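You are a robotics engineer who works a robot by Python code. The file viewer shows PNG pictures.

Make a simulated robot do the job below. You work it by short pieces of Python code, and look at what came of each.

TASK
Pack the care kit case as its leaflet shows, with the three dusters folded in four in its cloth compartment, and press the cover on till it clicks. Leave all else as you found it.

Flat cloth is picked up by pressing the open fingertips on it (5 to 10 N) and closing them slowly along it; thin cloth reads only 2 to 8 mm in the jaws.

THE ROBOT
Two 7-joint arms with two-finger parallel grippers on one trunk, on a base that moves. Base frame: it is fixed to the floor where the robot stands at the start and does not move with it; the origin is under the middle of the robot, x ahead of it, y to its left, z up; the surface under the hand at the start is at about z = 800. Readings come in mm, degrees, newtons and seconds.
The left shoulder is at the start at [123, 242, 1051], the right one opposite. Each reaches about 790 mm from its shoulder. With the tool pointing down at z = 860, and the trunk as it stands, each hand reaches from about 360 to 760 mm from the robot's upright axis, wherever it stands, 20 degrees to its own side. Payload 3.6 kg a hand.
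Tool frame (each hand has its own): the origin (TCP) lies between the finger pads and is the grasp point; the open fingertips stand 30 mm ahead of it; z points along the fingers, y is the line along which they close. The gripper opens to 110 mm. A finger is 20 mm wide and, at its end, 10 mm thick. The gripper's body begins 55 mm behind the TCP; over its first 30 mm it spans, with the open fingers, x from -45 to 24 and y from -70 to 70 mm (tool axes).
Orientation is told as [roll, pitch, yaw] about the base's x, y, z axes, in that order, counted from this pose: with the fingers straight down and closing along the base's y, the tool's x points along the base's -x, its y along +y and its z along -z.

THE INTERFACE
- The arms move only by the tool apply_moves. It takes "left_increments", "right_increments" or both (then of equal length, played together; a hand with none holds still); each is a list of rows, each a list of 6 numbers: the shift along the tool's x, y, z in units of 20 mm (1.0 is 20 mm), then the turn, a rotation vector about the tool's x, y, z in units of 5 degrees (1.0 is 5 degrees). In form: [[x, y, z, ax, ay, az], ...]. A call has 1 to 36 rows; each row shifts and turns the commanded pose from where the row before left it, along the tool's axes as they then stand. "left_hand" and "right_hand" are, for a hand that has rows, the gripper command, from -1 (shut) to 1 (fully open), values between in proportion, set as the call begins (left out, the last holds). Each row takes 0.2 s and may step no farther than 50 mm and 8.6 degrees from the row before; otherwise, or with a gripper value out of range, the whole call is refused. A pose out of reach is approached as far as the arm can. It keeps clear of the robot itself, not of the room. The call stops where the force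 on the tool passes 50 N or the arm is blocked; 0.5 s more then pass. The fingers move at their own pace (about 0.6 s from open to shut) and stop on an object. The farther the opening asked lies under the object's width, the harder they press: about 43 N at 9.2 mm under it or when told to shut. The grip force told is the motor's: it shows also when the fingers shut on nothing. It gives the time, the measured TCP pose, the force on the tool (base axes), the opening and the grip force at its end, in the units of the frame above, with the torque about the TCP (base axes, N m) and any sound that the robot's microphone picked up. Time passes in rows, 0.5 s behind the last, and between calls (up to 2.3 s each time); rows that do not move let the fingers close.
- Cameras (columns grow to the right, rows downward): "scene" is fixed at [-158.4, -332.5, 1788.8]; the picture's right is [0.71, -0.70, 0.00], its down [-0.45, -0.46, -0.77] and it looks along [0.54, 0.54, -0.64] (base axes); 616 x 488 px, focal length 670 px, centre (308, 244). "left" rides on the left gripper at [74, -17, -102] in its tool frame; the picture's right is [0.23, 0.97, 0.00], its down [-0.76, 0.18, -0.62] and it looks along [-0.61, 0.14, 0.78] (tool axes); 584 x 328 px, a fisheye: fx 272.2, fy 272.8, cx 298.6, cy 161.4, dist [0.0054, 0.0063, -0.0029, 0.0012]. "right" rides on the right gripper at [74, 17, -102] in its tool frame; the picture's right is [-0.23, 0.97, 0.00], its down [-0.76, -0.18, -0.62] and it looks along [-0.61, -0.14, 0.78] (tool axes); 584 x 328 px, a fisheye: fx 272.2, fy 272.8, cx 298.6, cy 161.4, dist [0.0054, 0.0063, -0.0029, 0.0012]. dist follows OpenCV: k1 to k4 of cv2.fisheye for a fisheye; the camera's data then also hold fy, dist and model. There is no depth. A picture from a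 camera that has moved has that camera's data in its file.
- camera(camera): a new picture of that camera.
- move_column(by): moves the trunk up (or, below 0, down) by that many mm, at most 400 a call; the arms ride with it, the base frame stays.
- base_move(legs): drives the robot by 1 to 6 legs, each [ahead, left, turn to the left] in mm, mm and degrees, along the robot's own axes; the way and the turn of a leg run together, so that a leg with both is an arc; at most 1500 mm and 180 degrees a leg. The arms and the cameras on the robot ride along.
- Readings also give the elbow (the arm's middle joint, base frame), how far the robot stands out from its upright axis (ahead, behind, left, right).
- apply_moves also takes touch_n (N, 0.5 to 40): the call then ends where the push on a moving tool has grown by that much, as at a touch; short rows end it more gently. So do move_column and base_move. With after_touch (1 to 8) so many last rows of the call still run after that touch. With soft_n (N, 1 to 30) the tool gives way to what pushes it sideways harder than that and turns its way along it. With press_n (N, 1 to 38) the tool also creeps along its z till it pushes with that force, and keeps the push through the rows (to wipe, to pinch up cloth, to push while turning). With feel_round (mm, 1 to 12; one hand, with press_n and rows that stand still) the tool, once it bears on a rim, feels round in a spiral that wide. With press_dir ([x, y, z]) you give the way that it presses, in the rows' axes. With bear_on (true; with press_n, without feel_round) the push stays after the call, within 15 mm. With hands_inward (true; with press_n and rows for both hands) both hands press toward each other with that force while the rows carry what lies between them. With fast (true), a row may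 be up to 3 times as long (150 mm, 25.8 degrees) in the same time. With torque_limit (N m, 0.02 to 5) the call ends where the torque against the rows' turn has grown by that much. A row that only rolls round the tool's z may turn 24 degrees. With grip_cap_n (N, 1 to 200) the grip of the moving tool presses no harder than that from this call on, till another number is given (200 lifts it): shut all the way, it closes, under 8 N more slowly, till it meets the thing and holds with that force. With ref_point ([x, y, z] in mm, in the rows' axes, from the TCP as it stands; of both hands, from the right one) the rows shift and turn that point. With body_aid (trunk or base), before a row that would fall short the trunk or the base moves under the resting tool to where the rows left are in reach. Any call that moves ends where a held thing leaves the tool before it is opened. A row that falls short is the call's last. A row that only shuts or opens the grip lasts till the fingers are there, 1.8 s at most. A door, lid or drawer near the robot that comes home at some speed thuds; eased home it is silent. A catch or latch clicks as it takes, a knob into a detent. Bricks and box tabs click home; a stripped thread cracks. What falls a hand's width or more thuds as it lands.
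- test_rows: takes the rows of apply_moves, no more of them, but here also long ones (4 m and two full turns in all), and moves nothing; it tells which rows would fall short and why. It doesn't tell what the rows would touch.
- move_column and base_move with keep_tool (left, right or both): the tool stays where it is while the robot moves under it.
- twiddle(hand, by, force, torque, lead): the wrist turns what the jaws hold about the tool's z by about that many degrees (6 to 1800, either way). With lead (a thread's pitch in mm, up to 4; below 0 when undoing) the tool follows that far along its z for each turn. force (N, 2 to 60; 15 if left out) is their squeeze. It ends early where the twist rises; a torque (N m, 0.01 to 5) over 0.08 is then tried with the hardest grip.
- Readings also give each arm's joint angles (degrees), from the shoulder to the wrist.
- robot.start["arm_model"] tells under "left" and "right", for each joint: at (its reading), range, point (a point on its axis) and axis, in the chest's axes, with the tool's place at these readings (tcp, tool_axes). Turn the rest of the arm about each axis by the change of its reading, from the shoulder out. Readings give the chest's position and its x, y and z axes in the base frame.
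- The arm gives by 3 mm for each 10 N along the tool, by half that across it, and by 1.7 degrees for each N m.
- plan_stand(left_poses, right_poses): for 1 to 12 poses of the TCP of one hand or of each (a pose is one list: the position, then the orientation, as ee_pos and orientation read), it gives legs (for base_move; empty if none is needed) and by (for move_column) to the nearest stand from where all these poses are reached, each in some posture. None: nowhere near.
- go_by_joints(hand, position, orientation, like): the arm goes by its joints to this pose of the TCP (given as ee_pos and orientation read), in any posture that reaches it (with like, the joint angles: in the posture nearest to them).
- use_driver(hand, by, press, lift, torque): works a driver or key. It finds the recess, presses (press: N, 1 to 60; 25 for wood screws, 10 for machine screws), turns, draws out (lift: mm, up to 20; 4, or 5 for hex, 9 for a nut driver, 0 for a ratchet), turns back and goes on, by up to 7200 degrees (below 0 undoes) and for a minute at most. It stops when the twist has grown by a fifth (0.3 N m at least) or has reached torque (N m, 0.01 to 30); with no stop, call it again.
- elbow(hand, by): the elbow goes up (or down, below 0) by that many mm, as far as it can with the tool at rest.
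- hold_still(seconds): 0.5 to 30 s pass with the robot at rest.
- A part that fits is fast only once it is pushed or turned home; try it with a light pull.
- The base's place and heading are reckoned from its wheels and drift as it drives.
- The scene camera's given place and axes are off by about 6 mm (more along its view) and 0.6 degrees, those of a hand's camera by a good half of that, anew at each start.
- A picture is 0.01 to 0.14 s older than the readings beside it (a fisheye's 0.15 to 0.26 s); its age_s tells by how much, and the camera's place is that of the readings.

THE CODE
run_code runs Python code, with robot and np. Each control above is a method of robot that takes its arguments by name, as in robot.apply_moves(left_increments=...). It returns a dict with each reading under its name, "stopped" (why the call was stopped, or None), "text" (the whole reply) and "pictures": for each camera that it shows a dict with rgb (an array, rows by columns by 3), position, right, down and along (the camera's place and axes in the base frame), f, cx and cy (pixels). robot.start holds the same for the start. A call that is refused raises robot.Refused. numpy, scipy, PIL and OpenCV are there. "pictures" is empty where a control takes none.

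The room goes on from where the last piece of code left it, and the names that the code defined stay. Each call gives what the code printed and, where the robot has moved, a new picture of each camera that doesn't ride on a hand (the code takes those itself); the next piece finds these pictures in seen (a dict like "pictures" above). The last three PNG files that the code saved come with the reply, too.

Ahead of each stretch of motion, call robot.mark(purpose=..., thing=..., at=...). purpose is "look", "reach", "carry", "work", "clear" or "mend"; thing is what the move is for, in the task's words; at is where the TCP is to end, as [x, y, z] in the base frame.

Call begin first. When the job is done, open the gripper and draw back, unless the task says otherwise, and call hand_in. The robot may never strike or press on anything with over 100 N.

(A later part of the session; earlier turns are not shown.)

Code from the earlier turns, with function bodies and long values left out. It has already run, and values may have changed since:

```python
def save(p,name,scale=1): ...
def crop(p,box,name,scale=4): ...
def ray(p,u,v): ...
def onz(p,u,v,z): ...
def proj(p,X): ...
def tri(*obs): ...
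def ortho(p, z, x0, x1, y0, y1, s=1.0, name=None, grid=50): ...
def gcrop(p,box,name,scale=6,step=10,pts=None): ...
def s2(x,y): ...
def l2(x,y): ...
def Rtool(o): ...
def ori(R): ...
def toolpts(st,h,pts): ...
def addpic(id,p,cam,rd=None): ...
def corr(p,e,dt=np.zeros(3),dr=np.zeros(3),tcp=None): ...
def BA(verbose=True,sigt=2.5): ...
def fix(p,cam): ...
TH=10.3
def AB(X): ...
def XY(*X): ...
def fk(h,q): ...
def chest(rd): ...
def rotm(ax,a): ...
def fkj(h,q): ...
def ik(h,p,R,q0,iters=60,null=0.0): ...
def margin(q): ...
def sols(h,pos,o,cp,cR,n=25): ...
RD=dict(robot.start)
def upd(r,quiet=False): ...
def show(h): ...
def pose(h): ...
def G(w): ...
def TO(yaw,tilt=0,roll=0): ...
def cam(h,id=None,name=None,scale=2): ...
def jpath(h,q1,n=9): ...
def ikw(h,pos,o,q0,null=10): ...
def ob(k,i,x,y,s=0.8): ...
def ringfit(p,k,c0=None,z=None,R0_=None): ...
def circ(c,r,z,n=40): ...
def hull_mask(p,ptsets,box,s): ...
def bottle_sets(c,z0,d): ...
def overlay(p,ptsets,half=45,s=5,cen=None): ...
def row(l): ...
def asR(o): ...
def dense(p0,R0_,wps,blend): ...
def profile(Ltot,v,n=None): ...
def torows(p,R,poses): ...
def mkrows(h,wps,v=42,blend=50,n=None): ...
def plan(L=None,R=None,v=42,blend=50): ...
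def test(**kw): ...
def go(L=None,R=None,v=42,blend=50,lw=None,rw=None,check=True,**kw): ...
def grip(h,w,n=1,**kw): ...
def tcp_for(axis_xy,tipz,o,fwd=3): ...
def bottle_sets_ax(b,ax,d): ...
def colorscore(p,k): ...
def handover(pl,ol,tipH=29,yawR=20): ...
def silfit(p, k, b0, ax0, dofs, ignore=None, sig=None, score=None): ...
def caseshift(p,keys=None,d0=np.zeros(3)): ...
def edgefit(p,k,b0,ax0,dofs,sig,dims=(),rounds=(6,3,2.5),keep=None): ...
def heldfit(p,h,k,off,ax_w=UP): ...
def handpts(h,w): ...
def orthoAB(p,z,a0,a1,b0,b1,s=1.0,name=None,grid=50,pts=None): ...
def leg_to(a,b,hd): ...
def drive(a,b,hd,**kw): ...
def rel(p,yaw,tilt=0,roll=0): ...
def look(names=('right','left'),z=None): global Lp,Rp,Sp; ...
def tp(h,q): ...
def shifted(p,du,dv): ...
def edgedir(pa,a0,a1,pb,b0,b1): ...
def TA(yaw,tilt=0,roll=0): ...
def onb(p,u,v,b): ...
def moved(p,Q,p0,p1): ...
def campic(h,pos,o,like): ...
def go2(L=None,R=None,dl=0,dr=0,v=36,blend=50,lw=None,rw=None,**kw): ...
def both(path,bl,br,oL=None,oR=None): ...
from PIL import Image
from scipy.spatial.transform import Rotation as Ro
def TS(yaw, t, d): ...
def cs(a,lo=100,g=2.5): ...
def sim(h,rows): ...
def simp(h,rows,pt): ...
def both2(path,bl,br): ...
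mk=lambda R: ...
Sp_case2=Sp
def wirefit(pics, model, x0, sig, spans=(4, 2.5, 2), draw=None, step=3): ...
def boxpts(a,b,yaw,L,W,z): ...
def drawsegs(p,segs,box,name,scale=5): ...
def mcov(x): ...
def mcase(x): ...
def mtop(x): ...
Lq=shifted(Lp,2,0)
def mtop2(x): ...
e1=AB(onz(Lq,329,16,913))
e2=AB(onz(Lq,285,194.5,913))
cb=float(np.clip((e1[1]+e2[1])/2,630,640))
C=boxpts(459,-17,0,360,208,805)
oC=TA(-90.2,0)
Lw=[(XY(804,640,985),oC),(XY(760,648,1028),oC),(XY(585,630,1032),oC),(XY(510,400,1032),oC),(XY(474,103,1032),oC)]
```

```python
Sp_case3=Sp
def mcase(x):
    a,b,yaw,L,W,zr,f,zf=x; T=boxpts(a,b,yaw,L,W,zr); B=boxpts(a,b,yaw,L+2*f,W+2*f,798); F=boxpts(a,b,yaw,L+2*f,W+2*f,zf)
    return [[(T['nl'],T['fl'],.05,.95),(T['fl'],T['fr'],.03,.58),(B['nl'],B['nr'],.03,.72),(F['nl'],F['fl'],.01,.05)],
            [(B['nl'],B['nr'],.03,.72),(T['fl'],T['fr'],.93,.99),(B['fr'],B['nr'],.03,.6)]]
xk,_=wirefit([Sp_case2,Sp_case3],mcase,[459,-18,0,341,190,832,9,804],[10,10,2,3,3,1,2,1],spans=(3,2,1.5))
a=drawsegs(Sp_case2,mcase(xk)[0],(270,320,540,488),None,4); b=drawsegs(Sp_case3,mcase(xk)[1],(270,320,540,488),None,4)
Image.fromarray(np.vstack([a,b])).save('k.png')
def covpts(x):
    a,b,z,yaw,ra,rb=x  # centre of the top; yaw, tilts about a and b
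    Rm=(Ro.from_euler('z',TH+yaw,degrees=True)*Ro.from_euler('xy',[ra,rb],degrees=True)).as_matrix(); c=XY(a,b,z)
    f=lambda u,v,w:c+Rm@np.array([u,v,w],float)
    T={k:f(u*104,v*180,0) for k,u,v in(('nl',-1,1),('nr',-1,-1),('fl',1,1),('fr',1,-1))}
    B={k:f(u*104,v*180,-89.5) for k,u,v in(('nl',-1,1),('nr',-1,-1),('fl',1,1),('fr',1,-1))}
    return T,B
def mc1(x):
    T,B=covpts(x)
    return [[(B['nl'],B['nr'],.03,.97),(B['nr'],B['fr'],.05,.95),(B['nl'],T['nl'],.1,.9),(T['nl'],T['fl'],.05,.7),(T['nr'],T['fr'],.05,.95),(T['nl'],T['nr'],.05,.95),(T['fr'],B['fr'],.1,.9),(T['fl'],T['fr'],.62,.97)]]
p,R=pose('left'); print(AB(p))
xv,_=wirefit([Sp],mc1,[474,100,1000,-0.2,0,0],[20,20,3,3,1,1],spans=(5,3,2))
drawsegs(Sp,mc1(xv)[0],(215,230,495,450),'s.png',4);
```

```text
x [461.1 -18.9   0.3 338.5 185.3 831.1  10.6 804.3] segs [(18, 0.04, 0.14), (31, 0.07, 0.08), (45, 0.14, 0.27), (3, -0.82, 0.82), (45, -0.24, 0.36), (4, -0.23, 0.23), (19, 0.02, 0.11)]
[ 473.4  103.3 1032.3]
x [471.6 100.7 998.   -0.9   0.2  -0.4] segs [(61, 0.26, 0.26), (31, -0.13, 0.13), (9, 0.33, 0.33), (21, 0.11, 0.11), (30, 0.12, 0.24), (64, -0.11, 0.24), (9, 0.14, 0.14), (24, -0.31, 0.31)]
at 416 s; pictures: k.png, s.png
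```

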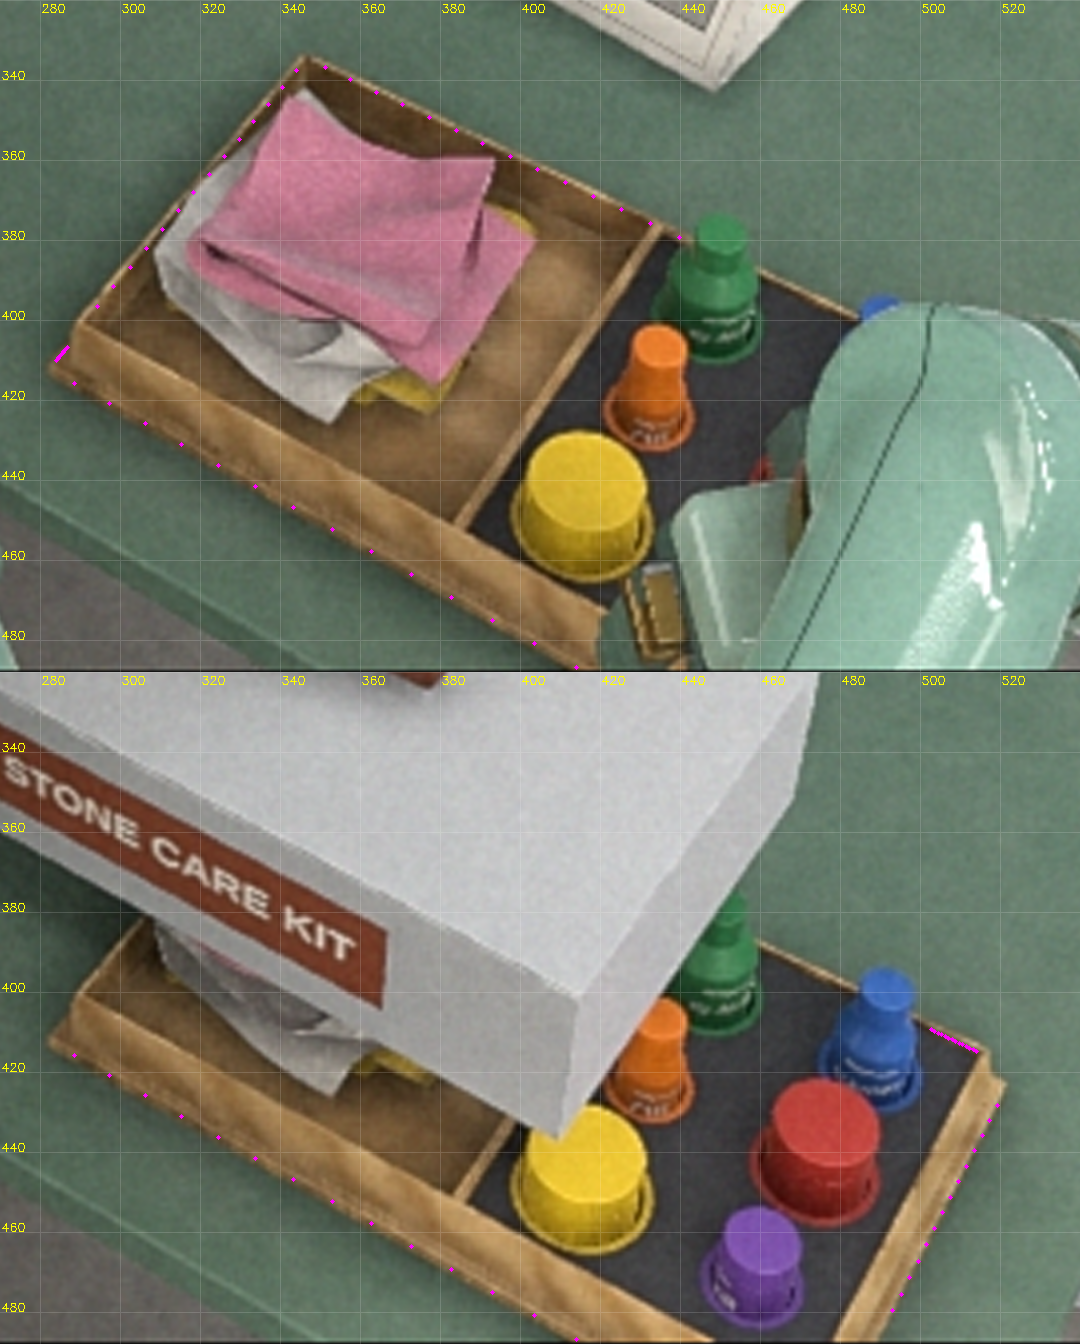

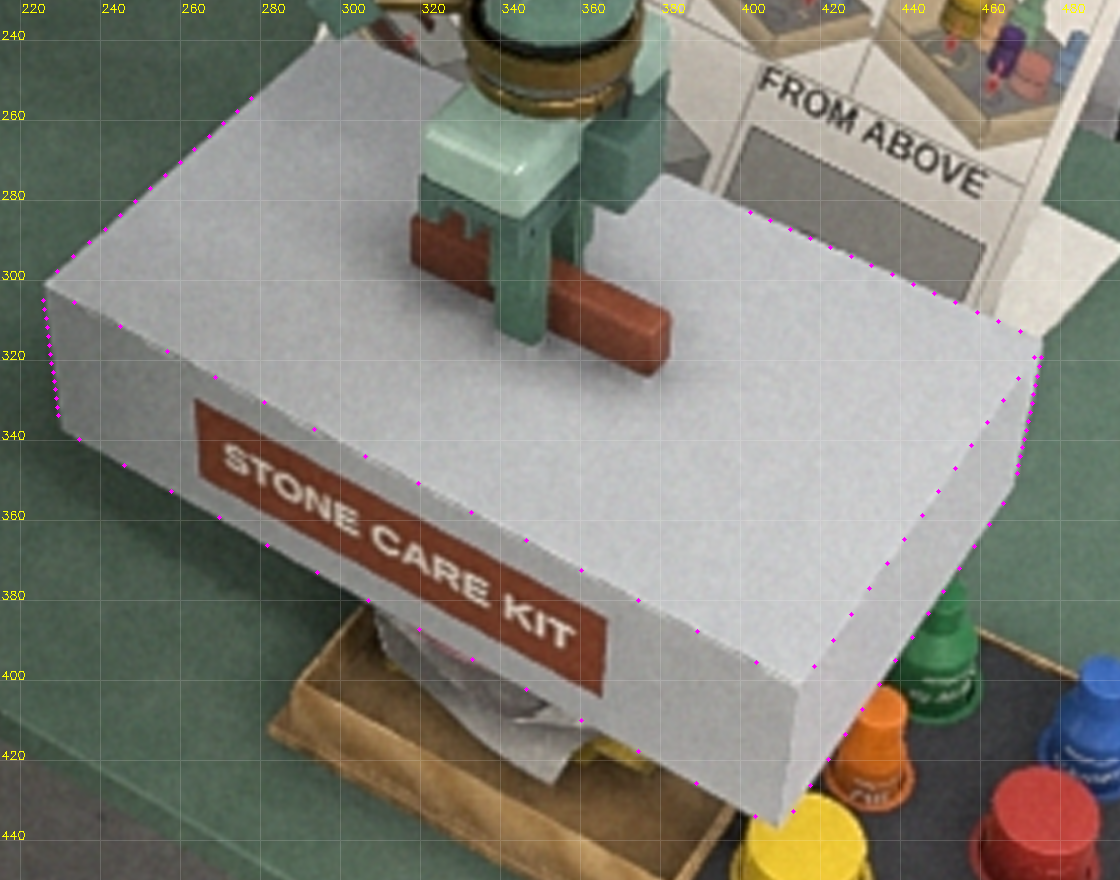

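```python
def mcase2(x):
    a,b,yaw,L,W,zr=x; T=boxpts(a,b,yaw,L,W,zr)
    return [[(T['nl'],T['fl'],.05,.95),(T['fl'],T['fr'],.03,.52),(T['nl'],T['nr'],.05,.72)],
            [(T['nl'],T['nr'],.05,.85),(T['fl'],T['fr'],.7,.78),(T['fl'],T['fr'],.93,.99),(T['fr'],T['nr'],.03,.7)]]
xk2,_=wirefit([Sp_case2,Sp_case3],mcase2,[462,-18,0.3,336,183,831],[10,10,2,3,3,0.5],spans=(2,1.5,1.5))
a=drawsegs(Sp_case2,mcase2(xk2)[0],(270,320,540,488),None,4); b=drawsegs(Sp_case3,mcase2(xk2)[1],(270,320,540,488),None,4)
Image.fromarray(np.vstack([a,b])).save('k.png')
x,y,h=RD['robot x, y, heading']; B0=AB([x,y,0])
d=xk2[:2]-xv[:2]; print(d)
r=drive(B0[0]+d[0],B0[1]+d[1],h)
look(['right'])
p,R=pose('left'); print(AB(p))
def mc2(x):
    T,B=covpts(x)
    return [[(B['nl'],B['nr'],.03,.8),(B['nr'],B['fr'],.25,.95),(B['nl'],T['nl'],.1,.9),(T['nl'],T['fl'],.05,.7),(T['nr'],T['fr'],.05,.95),(T['nl'],T['nr'],.05,.95),(T['fr'],B['fr'],.1,.9),(T['fl'],T['fr'],.62,.97)]]
xv,_=wirefit([Sp],mc2,[xk2[0],xk2[1],998,-0.9,0.2,-0.4],[20,20,1.5,3,.7,.7],spans=(6,3,2))
drawsegs(Sp,mc2(xv)[0],(260,270,560,488),'s.png',4);
```

```text
x [460.7 -18.4   0.4 337.2 186.4 831. ] segs [(21, -0.11, 0.26), (28, -0.0, 0.12), (44, -0.0, 0.12), (53, 0.0, 0.12), (5, -0.01, 0.12), (4, -0.07, 0.14), (20, -0.02, 0.1)]
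[ -10.9 -119.2]
t 417.4 stopped: None
leg [  39. -113.    0.] now ab [ 60.9 265.4] -13.5 stands [540.0, 310.0, 300.0, 620.0]
left pos [458.8, 65.7, 1032.4] ori [0.0, -0.1, -79.8] F [-0.2, -0.4, -5.5] w 17.7 gf 43.4 
   q [102.7, -7.2, -80.1, 69.8, 132.5, -124.1, 54.3] elb [432.1, 349.9, 1174.1]
right pos [157.1, -283.7, 1020.6] ori [0.3, -19.9, 31.5] F [0.5, -0.4, -0.2] w 100.5 gf 0.1 
   q [119.0, 121.8, -90.7, 121.4, 142.2, -115.5, -4.4] elb [-157.1, -223.2, 1109.0]
[ 463.2  -17.4 1032.4]
x [460.1 -19.7 997.6  -0.9   0.1  -0.4] segs [(57, 0.24, 0.24), (24, -0.24, 0.24), (9, 0.37, 0.37), (22, 0.11, 0.11), (30, 0.03, 0.15), (71, -0.12, 0.25), (10, 0.05, 0.06), (27, -0.28, 0.28)]
at 417 s; pictures: scene, k.png, right.png, s.png
```

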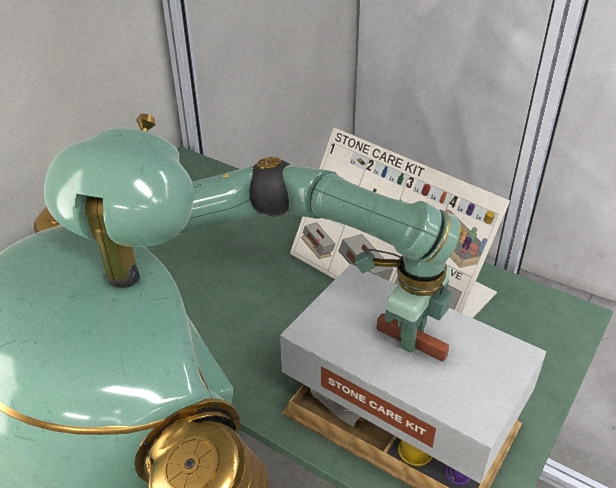

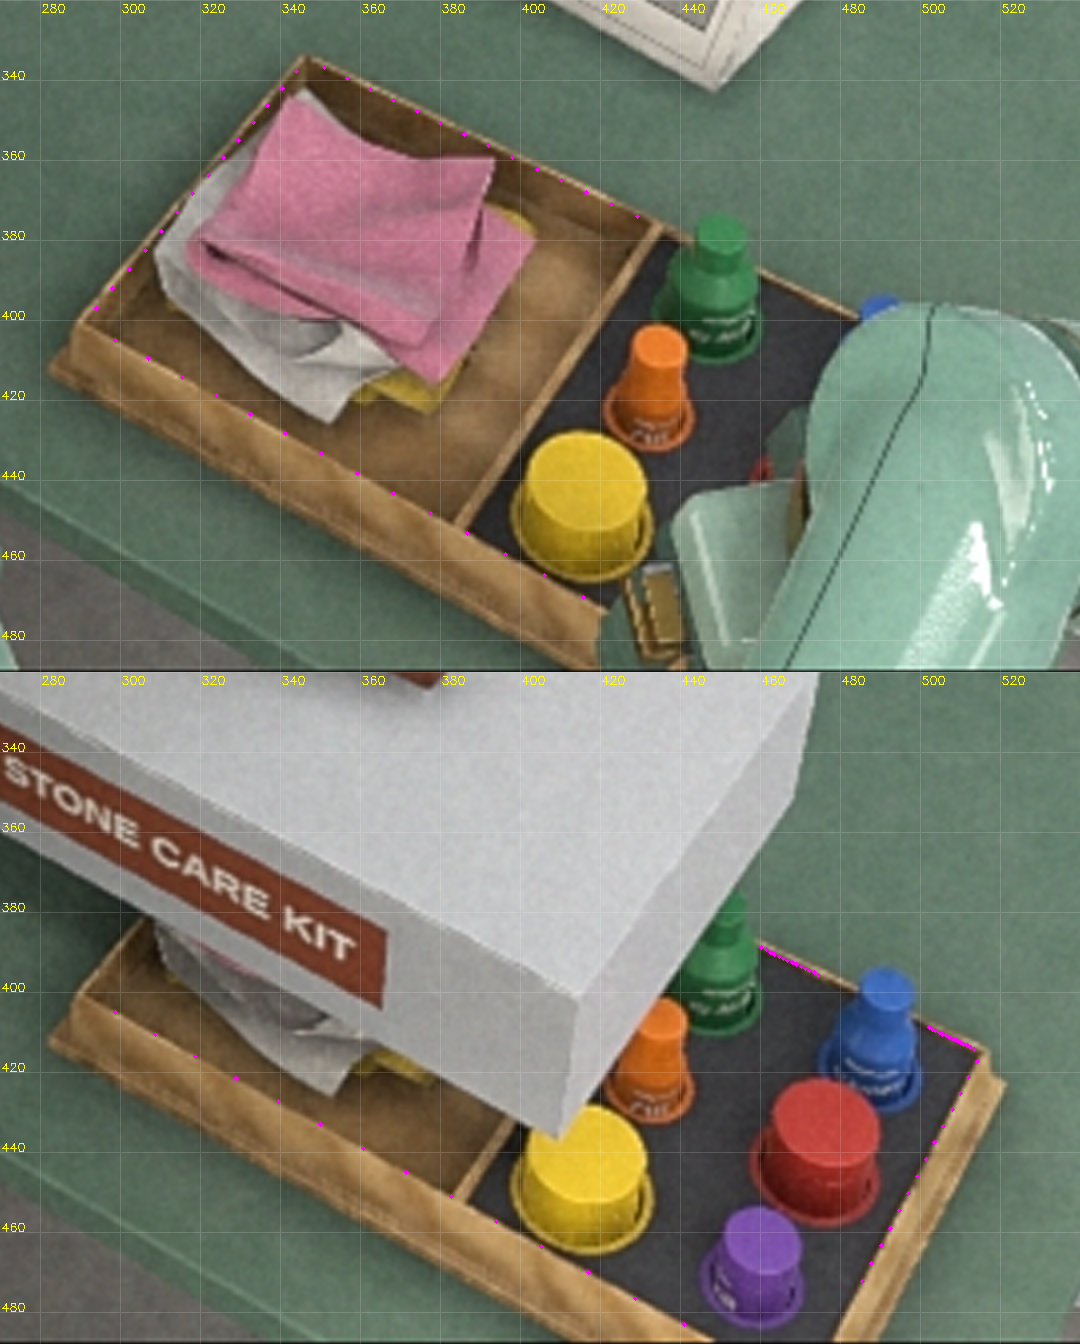

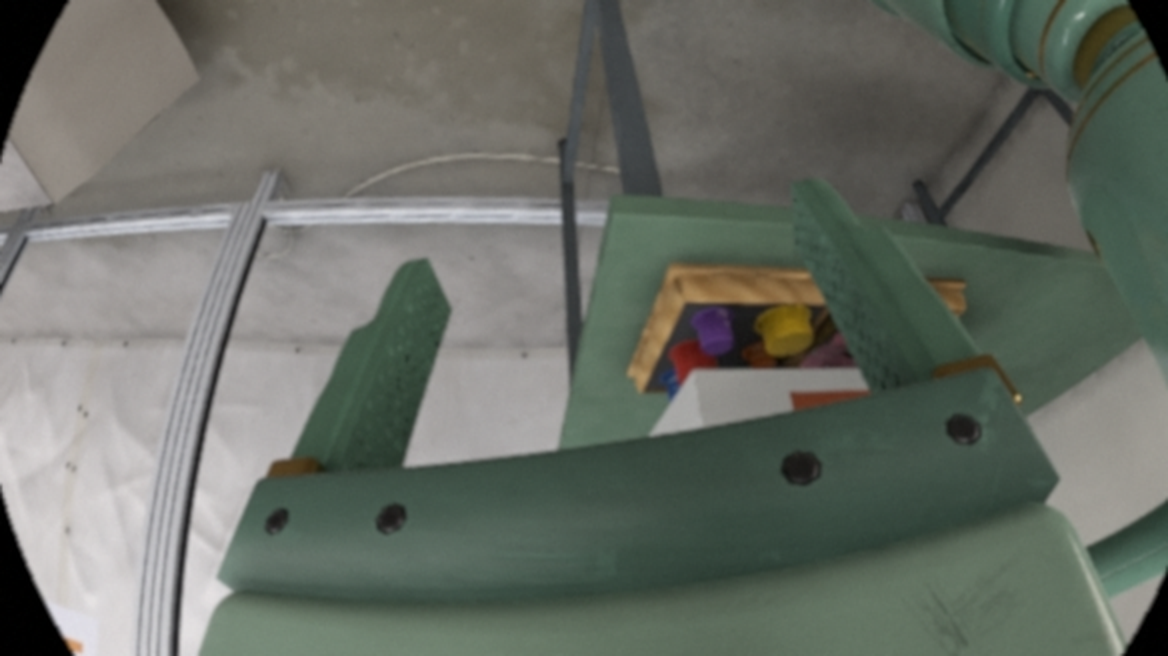

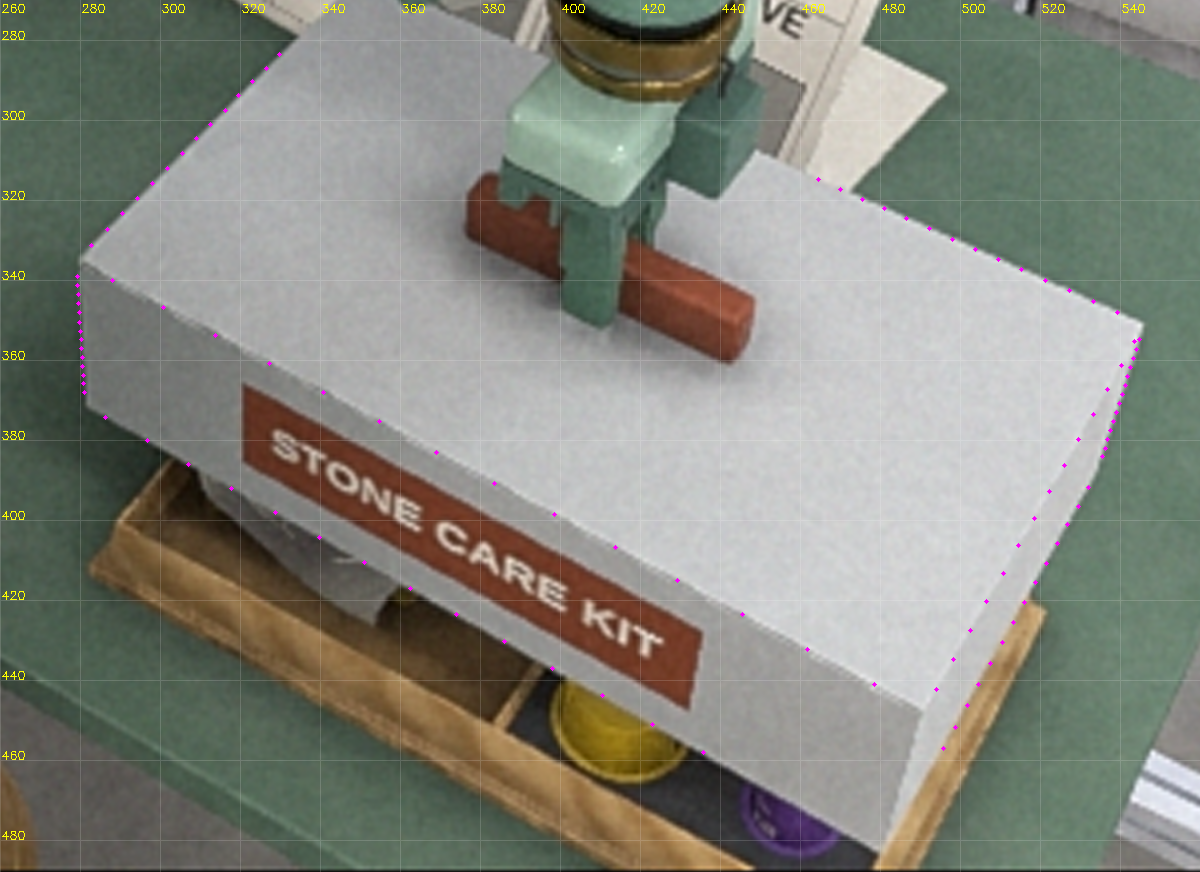

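```python
Rp_case3=Rp
p,R=pose('left'); P=AB(p); o=ori(R)
oC=[0,0,o[2]+1.2]
r=go(L=[(XY(P[0]+0.6,P[1]+1.3,1005),oC),(XY(P[0]+0.6,P[1]+1.3,966),oC)],v=18,blend=10,touch_n=6)
look(['right'])
def mc3(x):
    T,B=covpts(x)
    return [[(B['nl'],B['nr'],.03,.75),(B['nr'],B['fr'],.35,.95),(B['nl'],T['nl'],.1,.9),(T['nl'],T['fl'],.05,.7),(T['nr'],T['fr'],.05,.95),(T['nl'],T['nr'],.05,.95),(T['fr'],B['fr'],.1,.9),(T['fl'],T['fr'],.62,.97)]]
xv,_=wirefit([Sp],mc3,[xk2[0],xk2[1],931.5,0.3,0.1,-0.4],[20,20,1.5,3,.7,.7],spans=(6,3,2))
drawsegs(Sp,mc3(xv)[0],(260,290,560,488),'s.png',4);
gcrop(Rp,(295,115,500,225),'r.png',6,10);
```

```text
t 420.5 stopped: None
  | left joints allow a turn about the tool's z of: [240.0, -150.0]
left pos [458.6, 67.1, 966.1] ori [-0.1, -0.1, -78.7] F [-0.2, -0.5, -5.4] w 17.7 gf 43.3 
   q [94.8, -6.2, -82.4, 72.0, 122.3, -118.2, 52.2] elb [434.0, 355.1, 1129.8]
x [455.5 -25.6 938.6   1.7   2.7  -0.4] segs [(52, -0.0, 0.13), (13, 0.84, 0.97), (8, 0.03, 0.42), (22, -0.08, 0.58), (28, 0.15, 0.67), (71, 0.0, 0.24), (7, 1.14, 1.14), (26, 0.02, 0.11)]
at 420 s; pictures: scene, right.png, s.png, r.png
```

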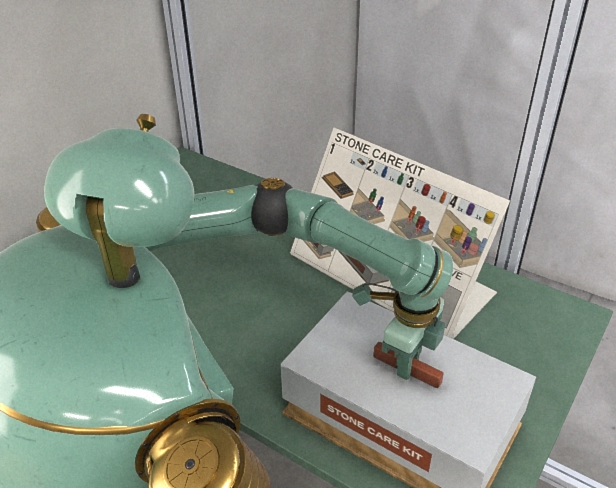

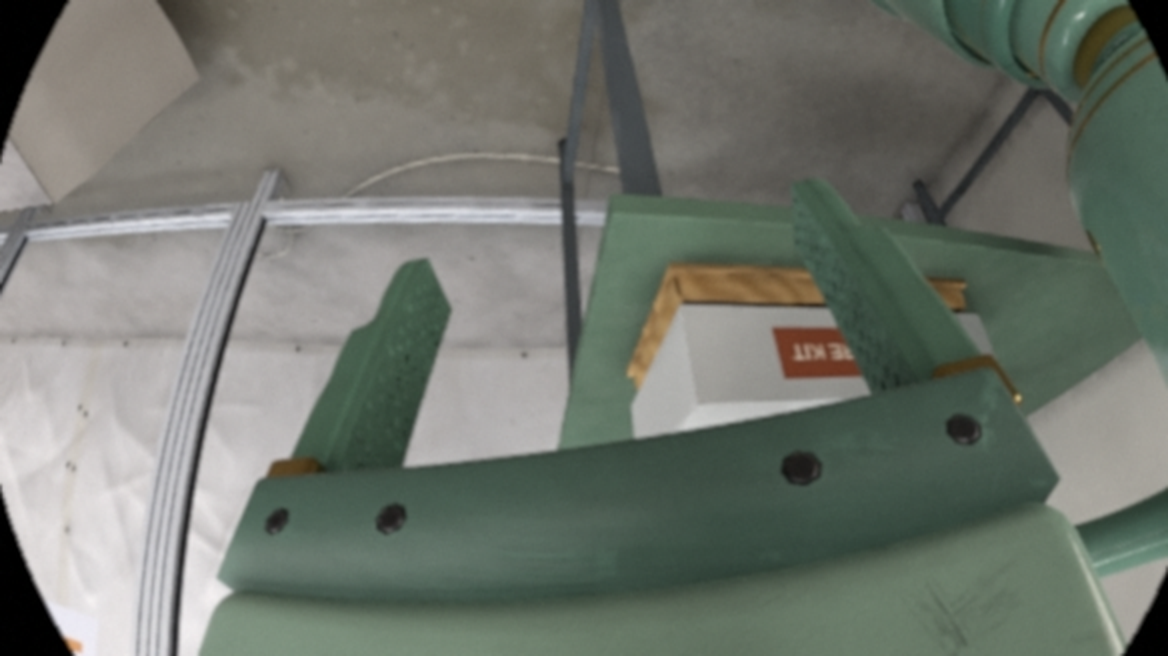

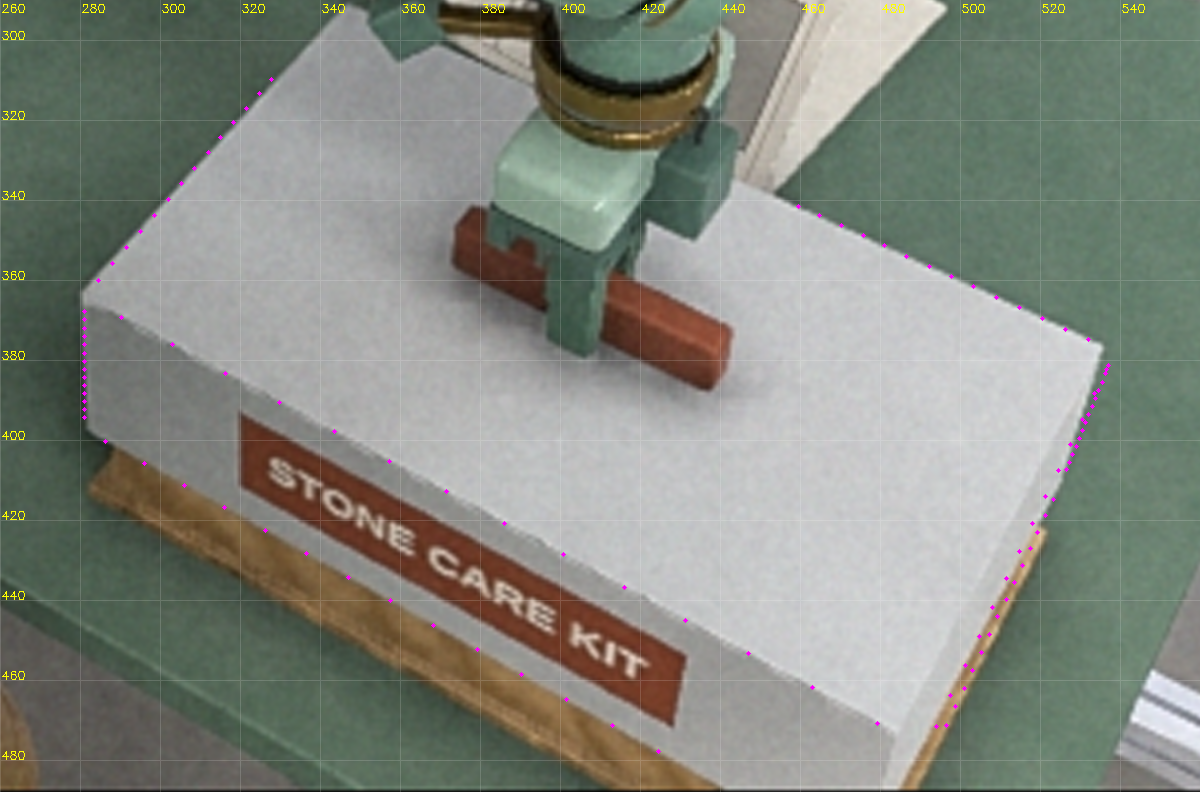

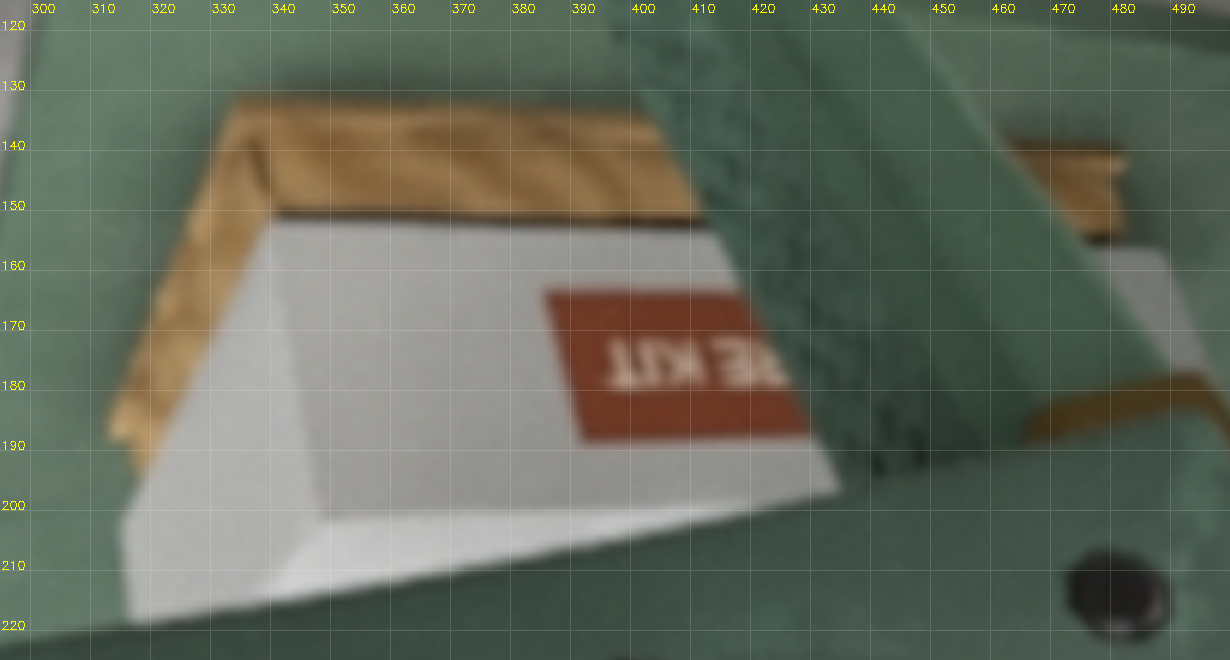

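```python
def mc3(x):
    T,B=covpts(x)
    return [[(B['nl'],B['nr'],.03,.75),(B['nl'],T['nl'],.1,.9),(T['nl'],T['fl'],.05,.7),(T['nl'],T['nr'],.05,.95),(T['fr'],B['fr'],.1,.9),(T['fl'],T['fr'],.62,.97),(T['nr'],T['fr'],.05,.5)]]
xv,_=wirefit([Sp],mc3,[xk2[0],xk2[1],931.5,0.3,0.1,-0.4],[20,20,1.0,3,.5,.5],spans=(2,1.5,1.5))
drawsegs(Sp,mc3(xv)[0],(260,290,560,488),'s.png',4);
# right camera: fit the case (same camera pose in both pictures), then the cover
Rq0=shifted(Rp_case3,-2,0); Rq=shifted(Rp,-2,0)
def mk_r(x):
    a,b,yaw,z=x; T=boxpts(a,b,yaw,337.2,186.4,831+z); B=boxpts(a,b,yaw,360,208,798+z); F=boxpts(a,b,yaw,360,208,804+z); O=boxpts(a,b,yaw,342,191,831+z)
    return [[(T['nr'],T['nl'],.02,.36),(T['nr'],T['fr'],.03,.9),(B['nr'],B['nl'],.02,.33),(B['nr'],B['nl'],.86,.97),(B['nr'],B['fr'],.05,.9),(O['nl'],O['nl']-[0,0,25],.1,.9)]]
print([AB(onz(Rq0,*uv,z)) for uv,z in [((342,152),831),((334.5,131.5),798),((482,140),798)]])
c0=AB(onz(Rq0,342,152,831)); 
xr,_=wirefit([Rq0],mk_r,[c0[0]+93.2,c0[1]+168.6,0.4,0],[10,10,2,3],spans=(3,2,1.5))
a=drawsegs(Rq0,mk_r(xr)[0],(295,115,500,225),None,6)
def mv_r(x):
    T,B=covpts(x)
    return [[(B['nr'],B['nl'],.02,.36),(B['nr'],B['nl'],.88,.98),(B['nr'],B['fr'],.03,.95),(B['nr'],T['nr'],.1,.9),(B['fr'],T['fr'],.05,.4),(B['nl'],T['nl'],.05,.5),(T['nr'],T['nl'],.02,.25)]]
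xw,_=wirefit([Rq],mv_r,[xr[0],xr[1],931.5+xr[3],xr[2],0.1,-0.4],[10,10,3,2,.5,.5],spans=(3,2,1.5))
b=drawsegs(Rq,mv_r(xw)[0],(295,115,500,225),None,6)
Image.fromarray(np.vstack([a,b])).save('r.png')
print('scene: cover-case',xv[:2]-xk2[:2],xv[2]-89.5-831,xv[3]-xk2[2],' right:',xw[:2]-xr[:2],xw[2]-89.5-831-xr[3],xw[3]-xr[2])
```

```text
x [459.9 -18.2 931.7  -0.   -0.1  -0.3] segs [(51, 0.13, 0.22), (9, 0.27, 0.27), (21, 0.01, 0.01), (69, -0.11, 0.25), (9, 0.21, 0.21), (26, -0.25, 0.25), (17, 0.0, 0.13)]
[array([ 372.4, -172.6,  831. ]), array([ 357.6, -184.8,  798. ]), array([355.5, 186.6, 798. ])]
x [470.8   1.1   0.7  -7.2] segs [(18, -0.05, 0.17), (14, -0.07, 0.13), (17, 0.08, 0.53), (2, 1.38, 1.38), (16, 0.1, 0.18), (1, -0.05, 0.05)]
x [460.2  -3.3 931.8   0.7   0.8   0.6] segs [(20, -0.04, 0.13), (3, 0.01, 0.12), (17, -0.01, 0.17), (12, 0.03, 0.25), (4, 0.0, 0.19), (5, -0.01, 0.22), (15, 0.1, 0.15)]
scene: cover-case [-0.8  0.2] 11.204324453352342 -0.4806216513466166  right: [-10.6  -4.4] 18.518168834908092 0.01612879162447467
at 420 s; pictures: s.png, r.png
```

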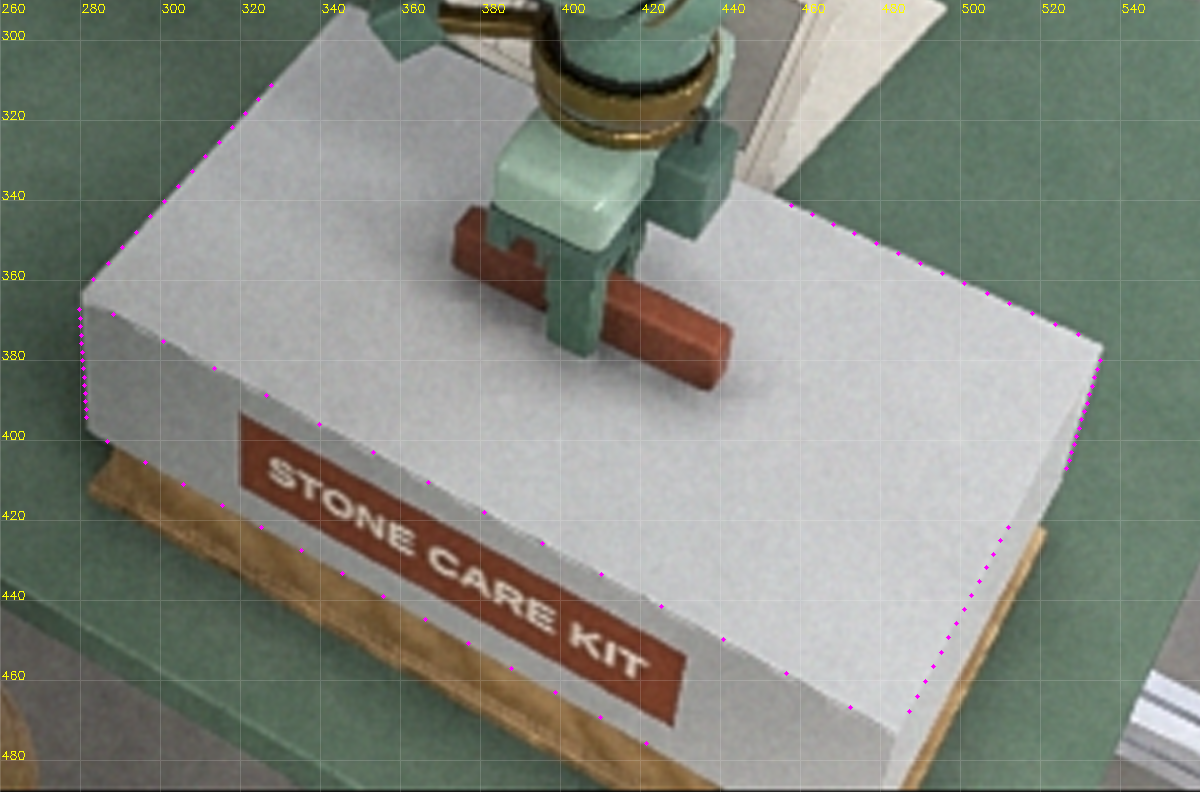

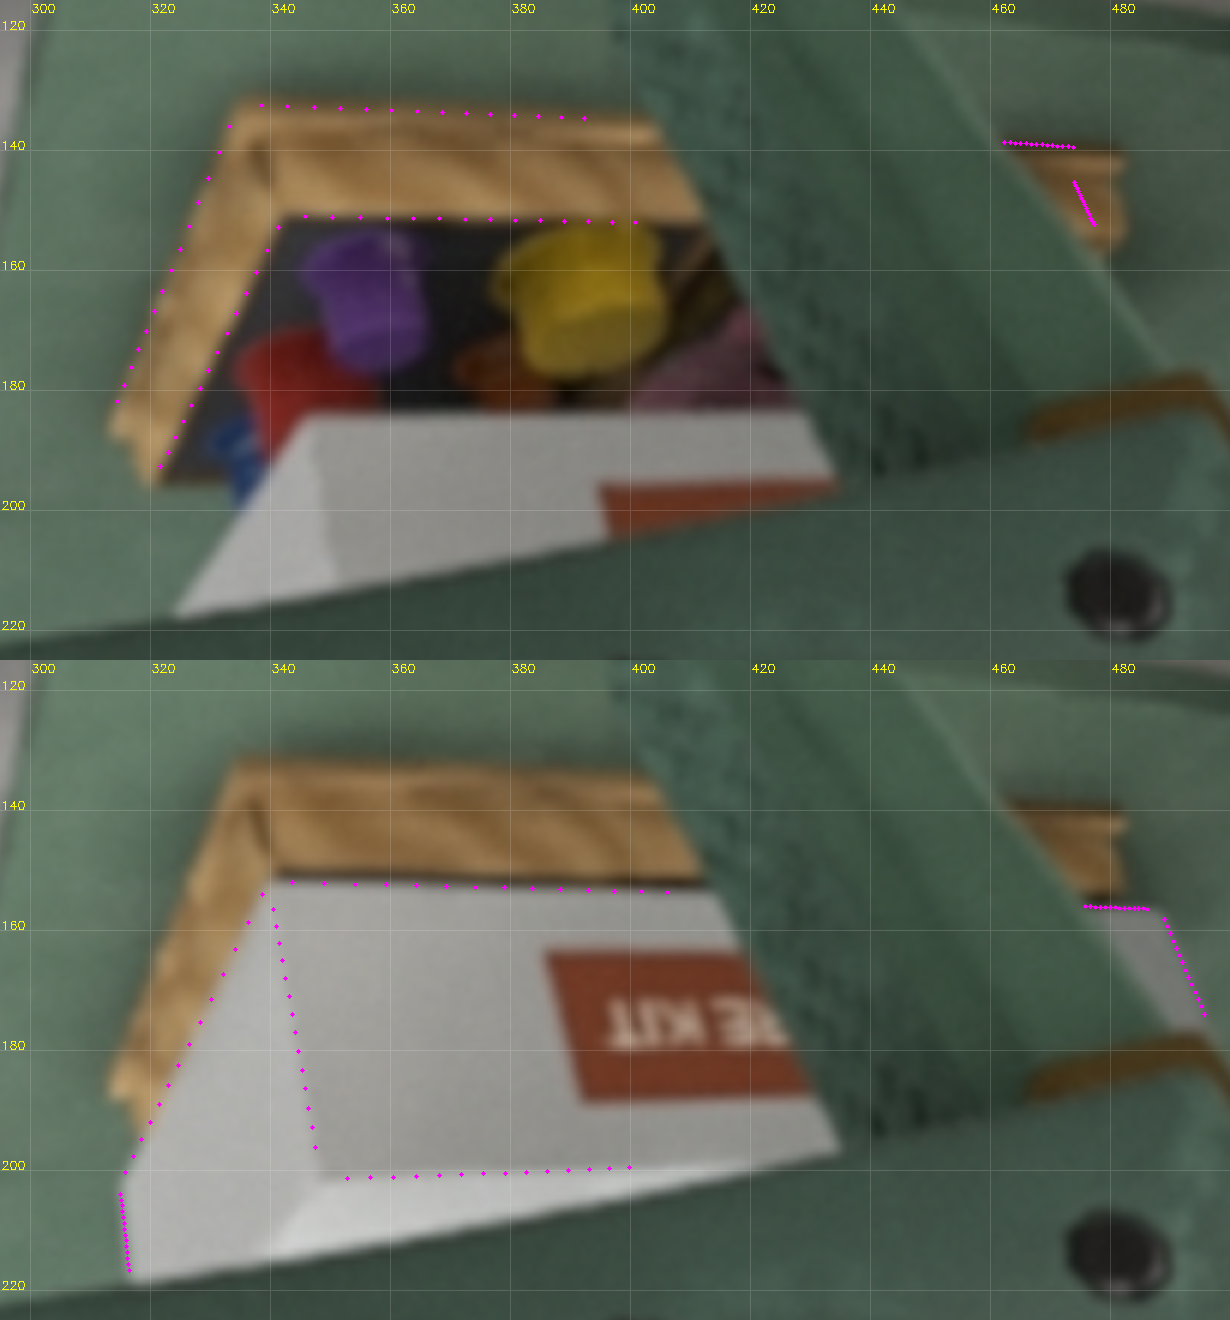

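```python
p,R=pose('left'); P=AB(p); o=ori(R)
oC=[0,0,o[2]+0.25]
robot.mark(purpose='work',thing='cover',at=[float(x) for x in XY(P[0]+0.7,P[1],926)])
r=go(L=[(XY(P[0]+0.7,P[1],958),oC),(XY(P[0]+0.7,P[1],924),oC)],v=8,blend=4,touch_n=7)
print(r['text'][:900])
look([])
gcrop(Rp,(295,115,500,225),'r.png',6,10);
```

```text
t 422.9 stopped: stopped in row 8 (left hand): the force on the tool changed by as much as was asked; the commanded pose now lies on the row's line, as far along as the tool got
  | left joints allow a turn about the tool's z of: [240.0, -160.0]
  | stopped in row 8 (left hand): the force on the tool changed by as much as was asked; the commanded pose now lies on the row's line, as far along as the tool got
left pos [458.8, 67.1, 933.0] ori [-0.3, 0.0, -78.3] F [0.0, -0.1, -2.5] w 17.7 gf 43.2 
   q [90.9, -6.2, -83.5, 71.3, 117.4, -115.2, 50.2] elb [431.9, 356.0, 1109.0]
time: 422.9
left_ee_pos: [458.8, 67.1, 933.0]
left_orientation: [-0.3, 0.0, -78.3]
left_wrist_force: [0.0, -0.1, -2.5]
left_wrist_torque: [-0.05, 0.19, -0.01]
left_grip_width: 17.7
left_grip_force: 43.2
left_joint angles: [90.9, -6.2, -83.5, 71.3, 117.4, -115.2, 50.2]
left_elbow: [431.9, 356.0, 1109.0]
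right_ee_pos: [156.7, -283.8, 1020.5]
right_orientation: [0.3, -19.9, 31.5]
right_wrist_force: [0.1, -0.4, -0.1]
right_wrist_torque: [0.06, 0.02, 0.01]
right_grip_width: 100.5
right_grip_force: 0.0
right_joint angles: [119.0, 121.8, -90.7, 121.4, 142.2, -115.5, -4.4]
right_elbow: [-157.1, -223.2, 1109.0]
left joints allow a turn about the tool's z of: [240.0, -160.0]
trunk travel left (down, up): [-271.0, 492.0]
robot x, y, heading: [12.5, 272.1, -13.5]
stands out: [540.0, 310.0, 300.0, 620.0]
chest position: [75.8, 257.5, 1157.7]
chest axes: [[0.9568, -0.2323, -0.1751], [0.236, 0.9718, 0.
at 423 s; pictures: scene, r.png
```

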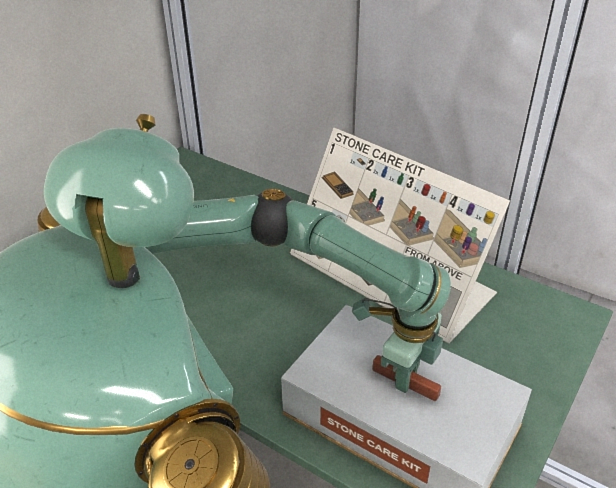

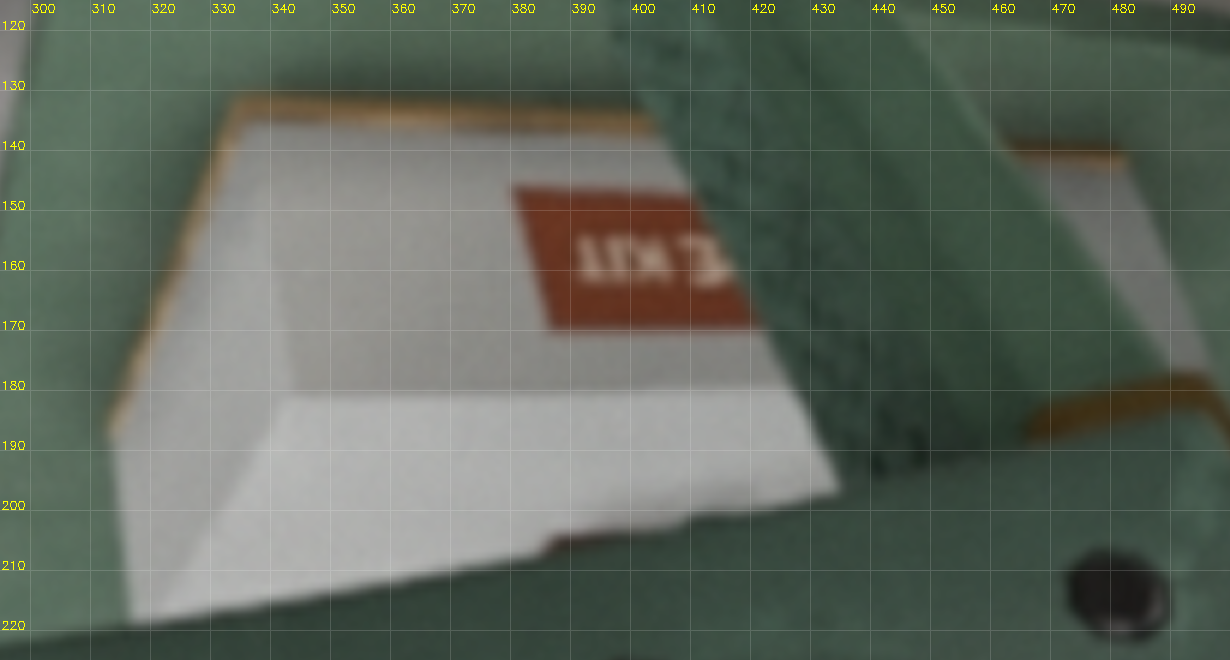

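```python
RD.pop('heard',None)
r=upd(robot.apply_moves(left_increments=[[0]*6]*6,press_n=28)); show('left')
print([l for l in r['text'].split('\n') if any(k in l for k in ('heard','torque','mean','click','press'))])
look([])
gcrop(Rp,(295,115,500,225),'r.png',6,10);
```

```text
t 424.2 stopped: None
  | left joints allow a turn about the tool's z of: [230.0, -160.0]
  | heard: snap
left pos [459.2, 67.3, 931.3] ori [-0.4, -0.1, -78.3] F [-0.1, 3.5, 24.5] w 17.7 gf 42.8 
   q [90.5, -6.4, -83.4, 70.5, 117.0, -114.9, 49.4] elb [431.0, 354.9, 1107.0]
['left_mean force: [-0.4, 1.39, 16.53]', 'left_wrist_torque: [0.46, 0.57, -0.02]', 'right_mean force: [0.26, -0.4, -0.14]', 'right_wrist_torque: [0.06, 0.02, 0.01]', 'heard: snap']
at 424 s; pictures: scene, r.png
```

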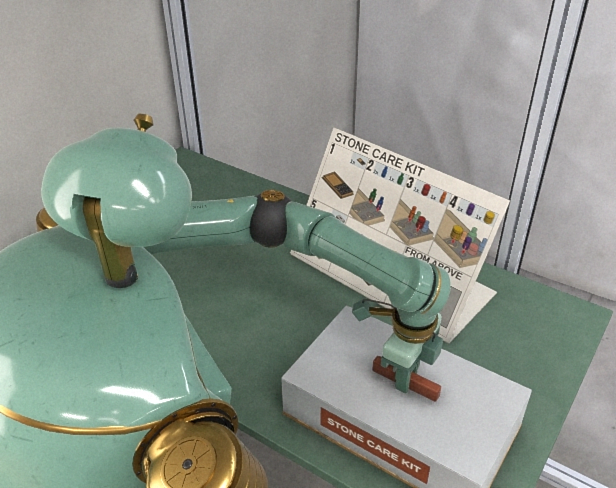

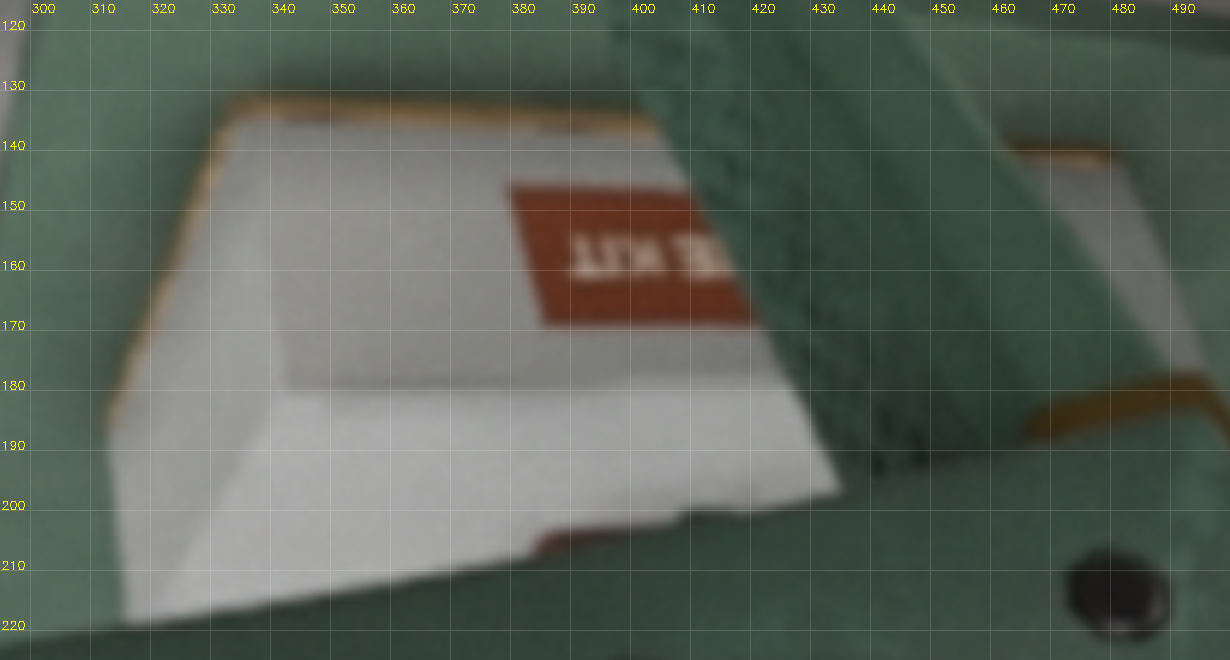

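```python
r=robot.camera(camera='left'); print(r.get('left_wrist_force'),r.get('left_ee_pos'))
F0=r.get('left_wrist_force',[0,0,24])[2]
up=(max(F0,0)+9.5)*0.3
print(up)
n=4
r=upd(robot.apply_moves(left_increments=[[0,0,-up/20/n,0,0,0]]*n+[[0]*6]*3)); show('left')
print([l for l in r['text'].split('\n') if any(k in l for k in ('heard','left_wrist_torque','left_mean','click'))])
look([])
gcrop(Rp,(295,115,500,225),'r.png',6,10);
```

```text
None None
10.049999999999999
t 425.7 stopped: None
  | left joints allow a turn about the tool's z of: [240.0, -160.0]
left pos [459.2, 67.2, 931.4] ori [-0.3, -0.2, -78.3] F [-1.6, 2.8, -1.0] w 17.7 gf 42.7 
   q [90.7, -6.2, -83.6, 71.2, 117.1, -114.8, 49.8] elb [432.1, 356.1, 1108.2]
['left_mean force: [-1.31, 2.06, -0.46]', 'left_wrist_torque: [-0.58, -0.08, -0.07]']
at 426 s; pictures: scene, r.png
```

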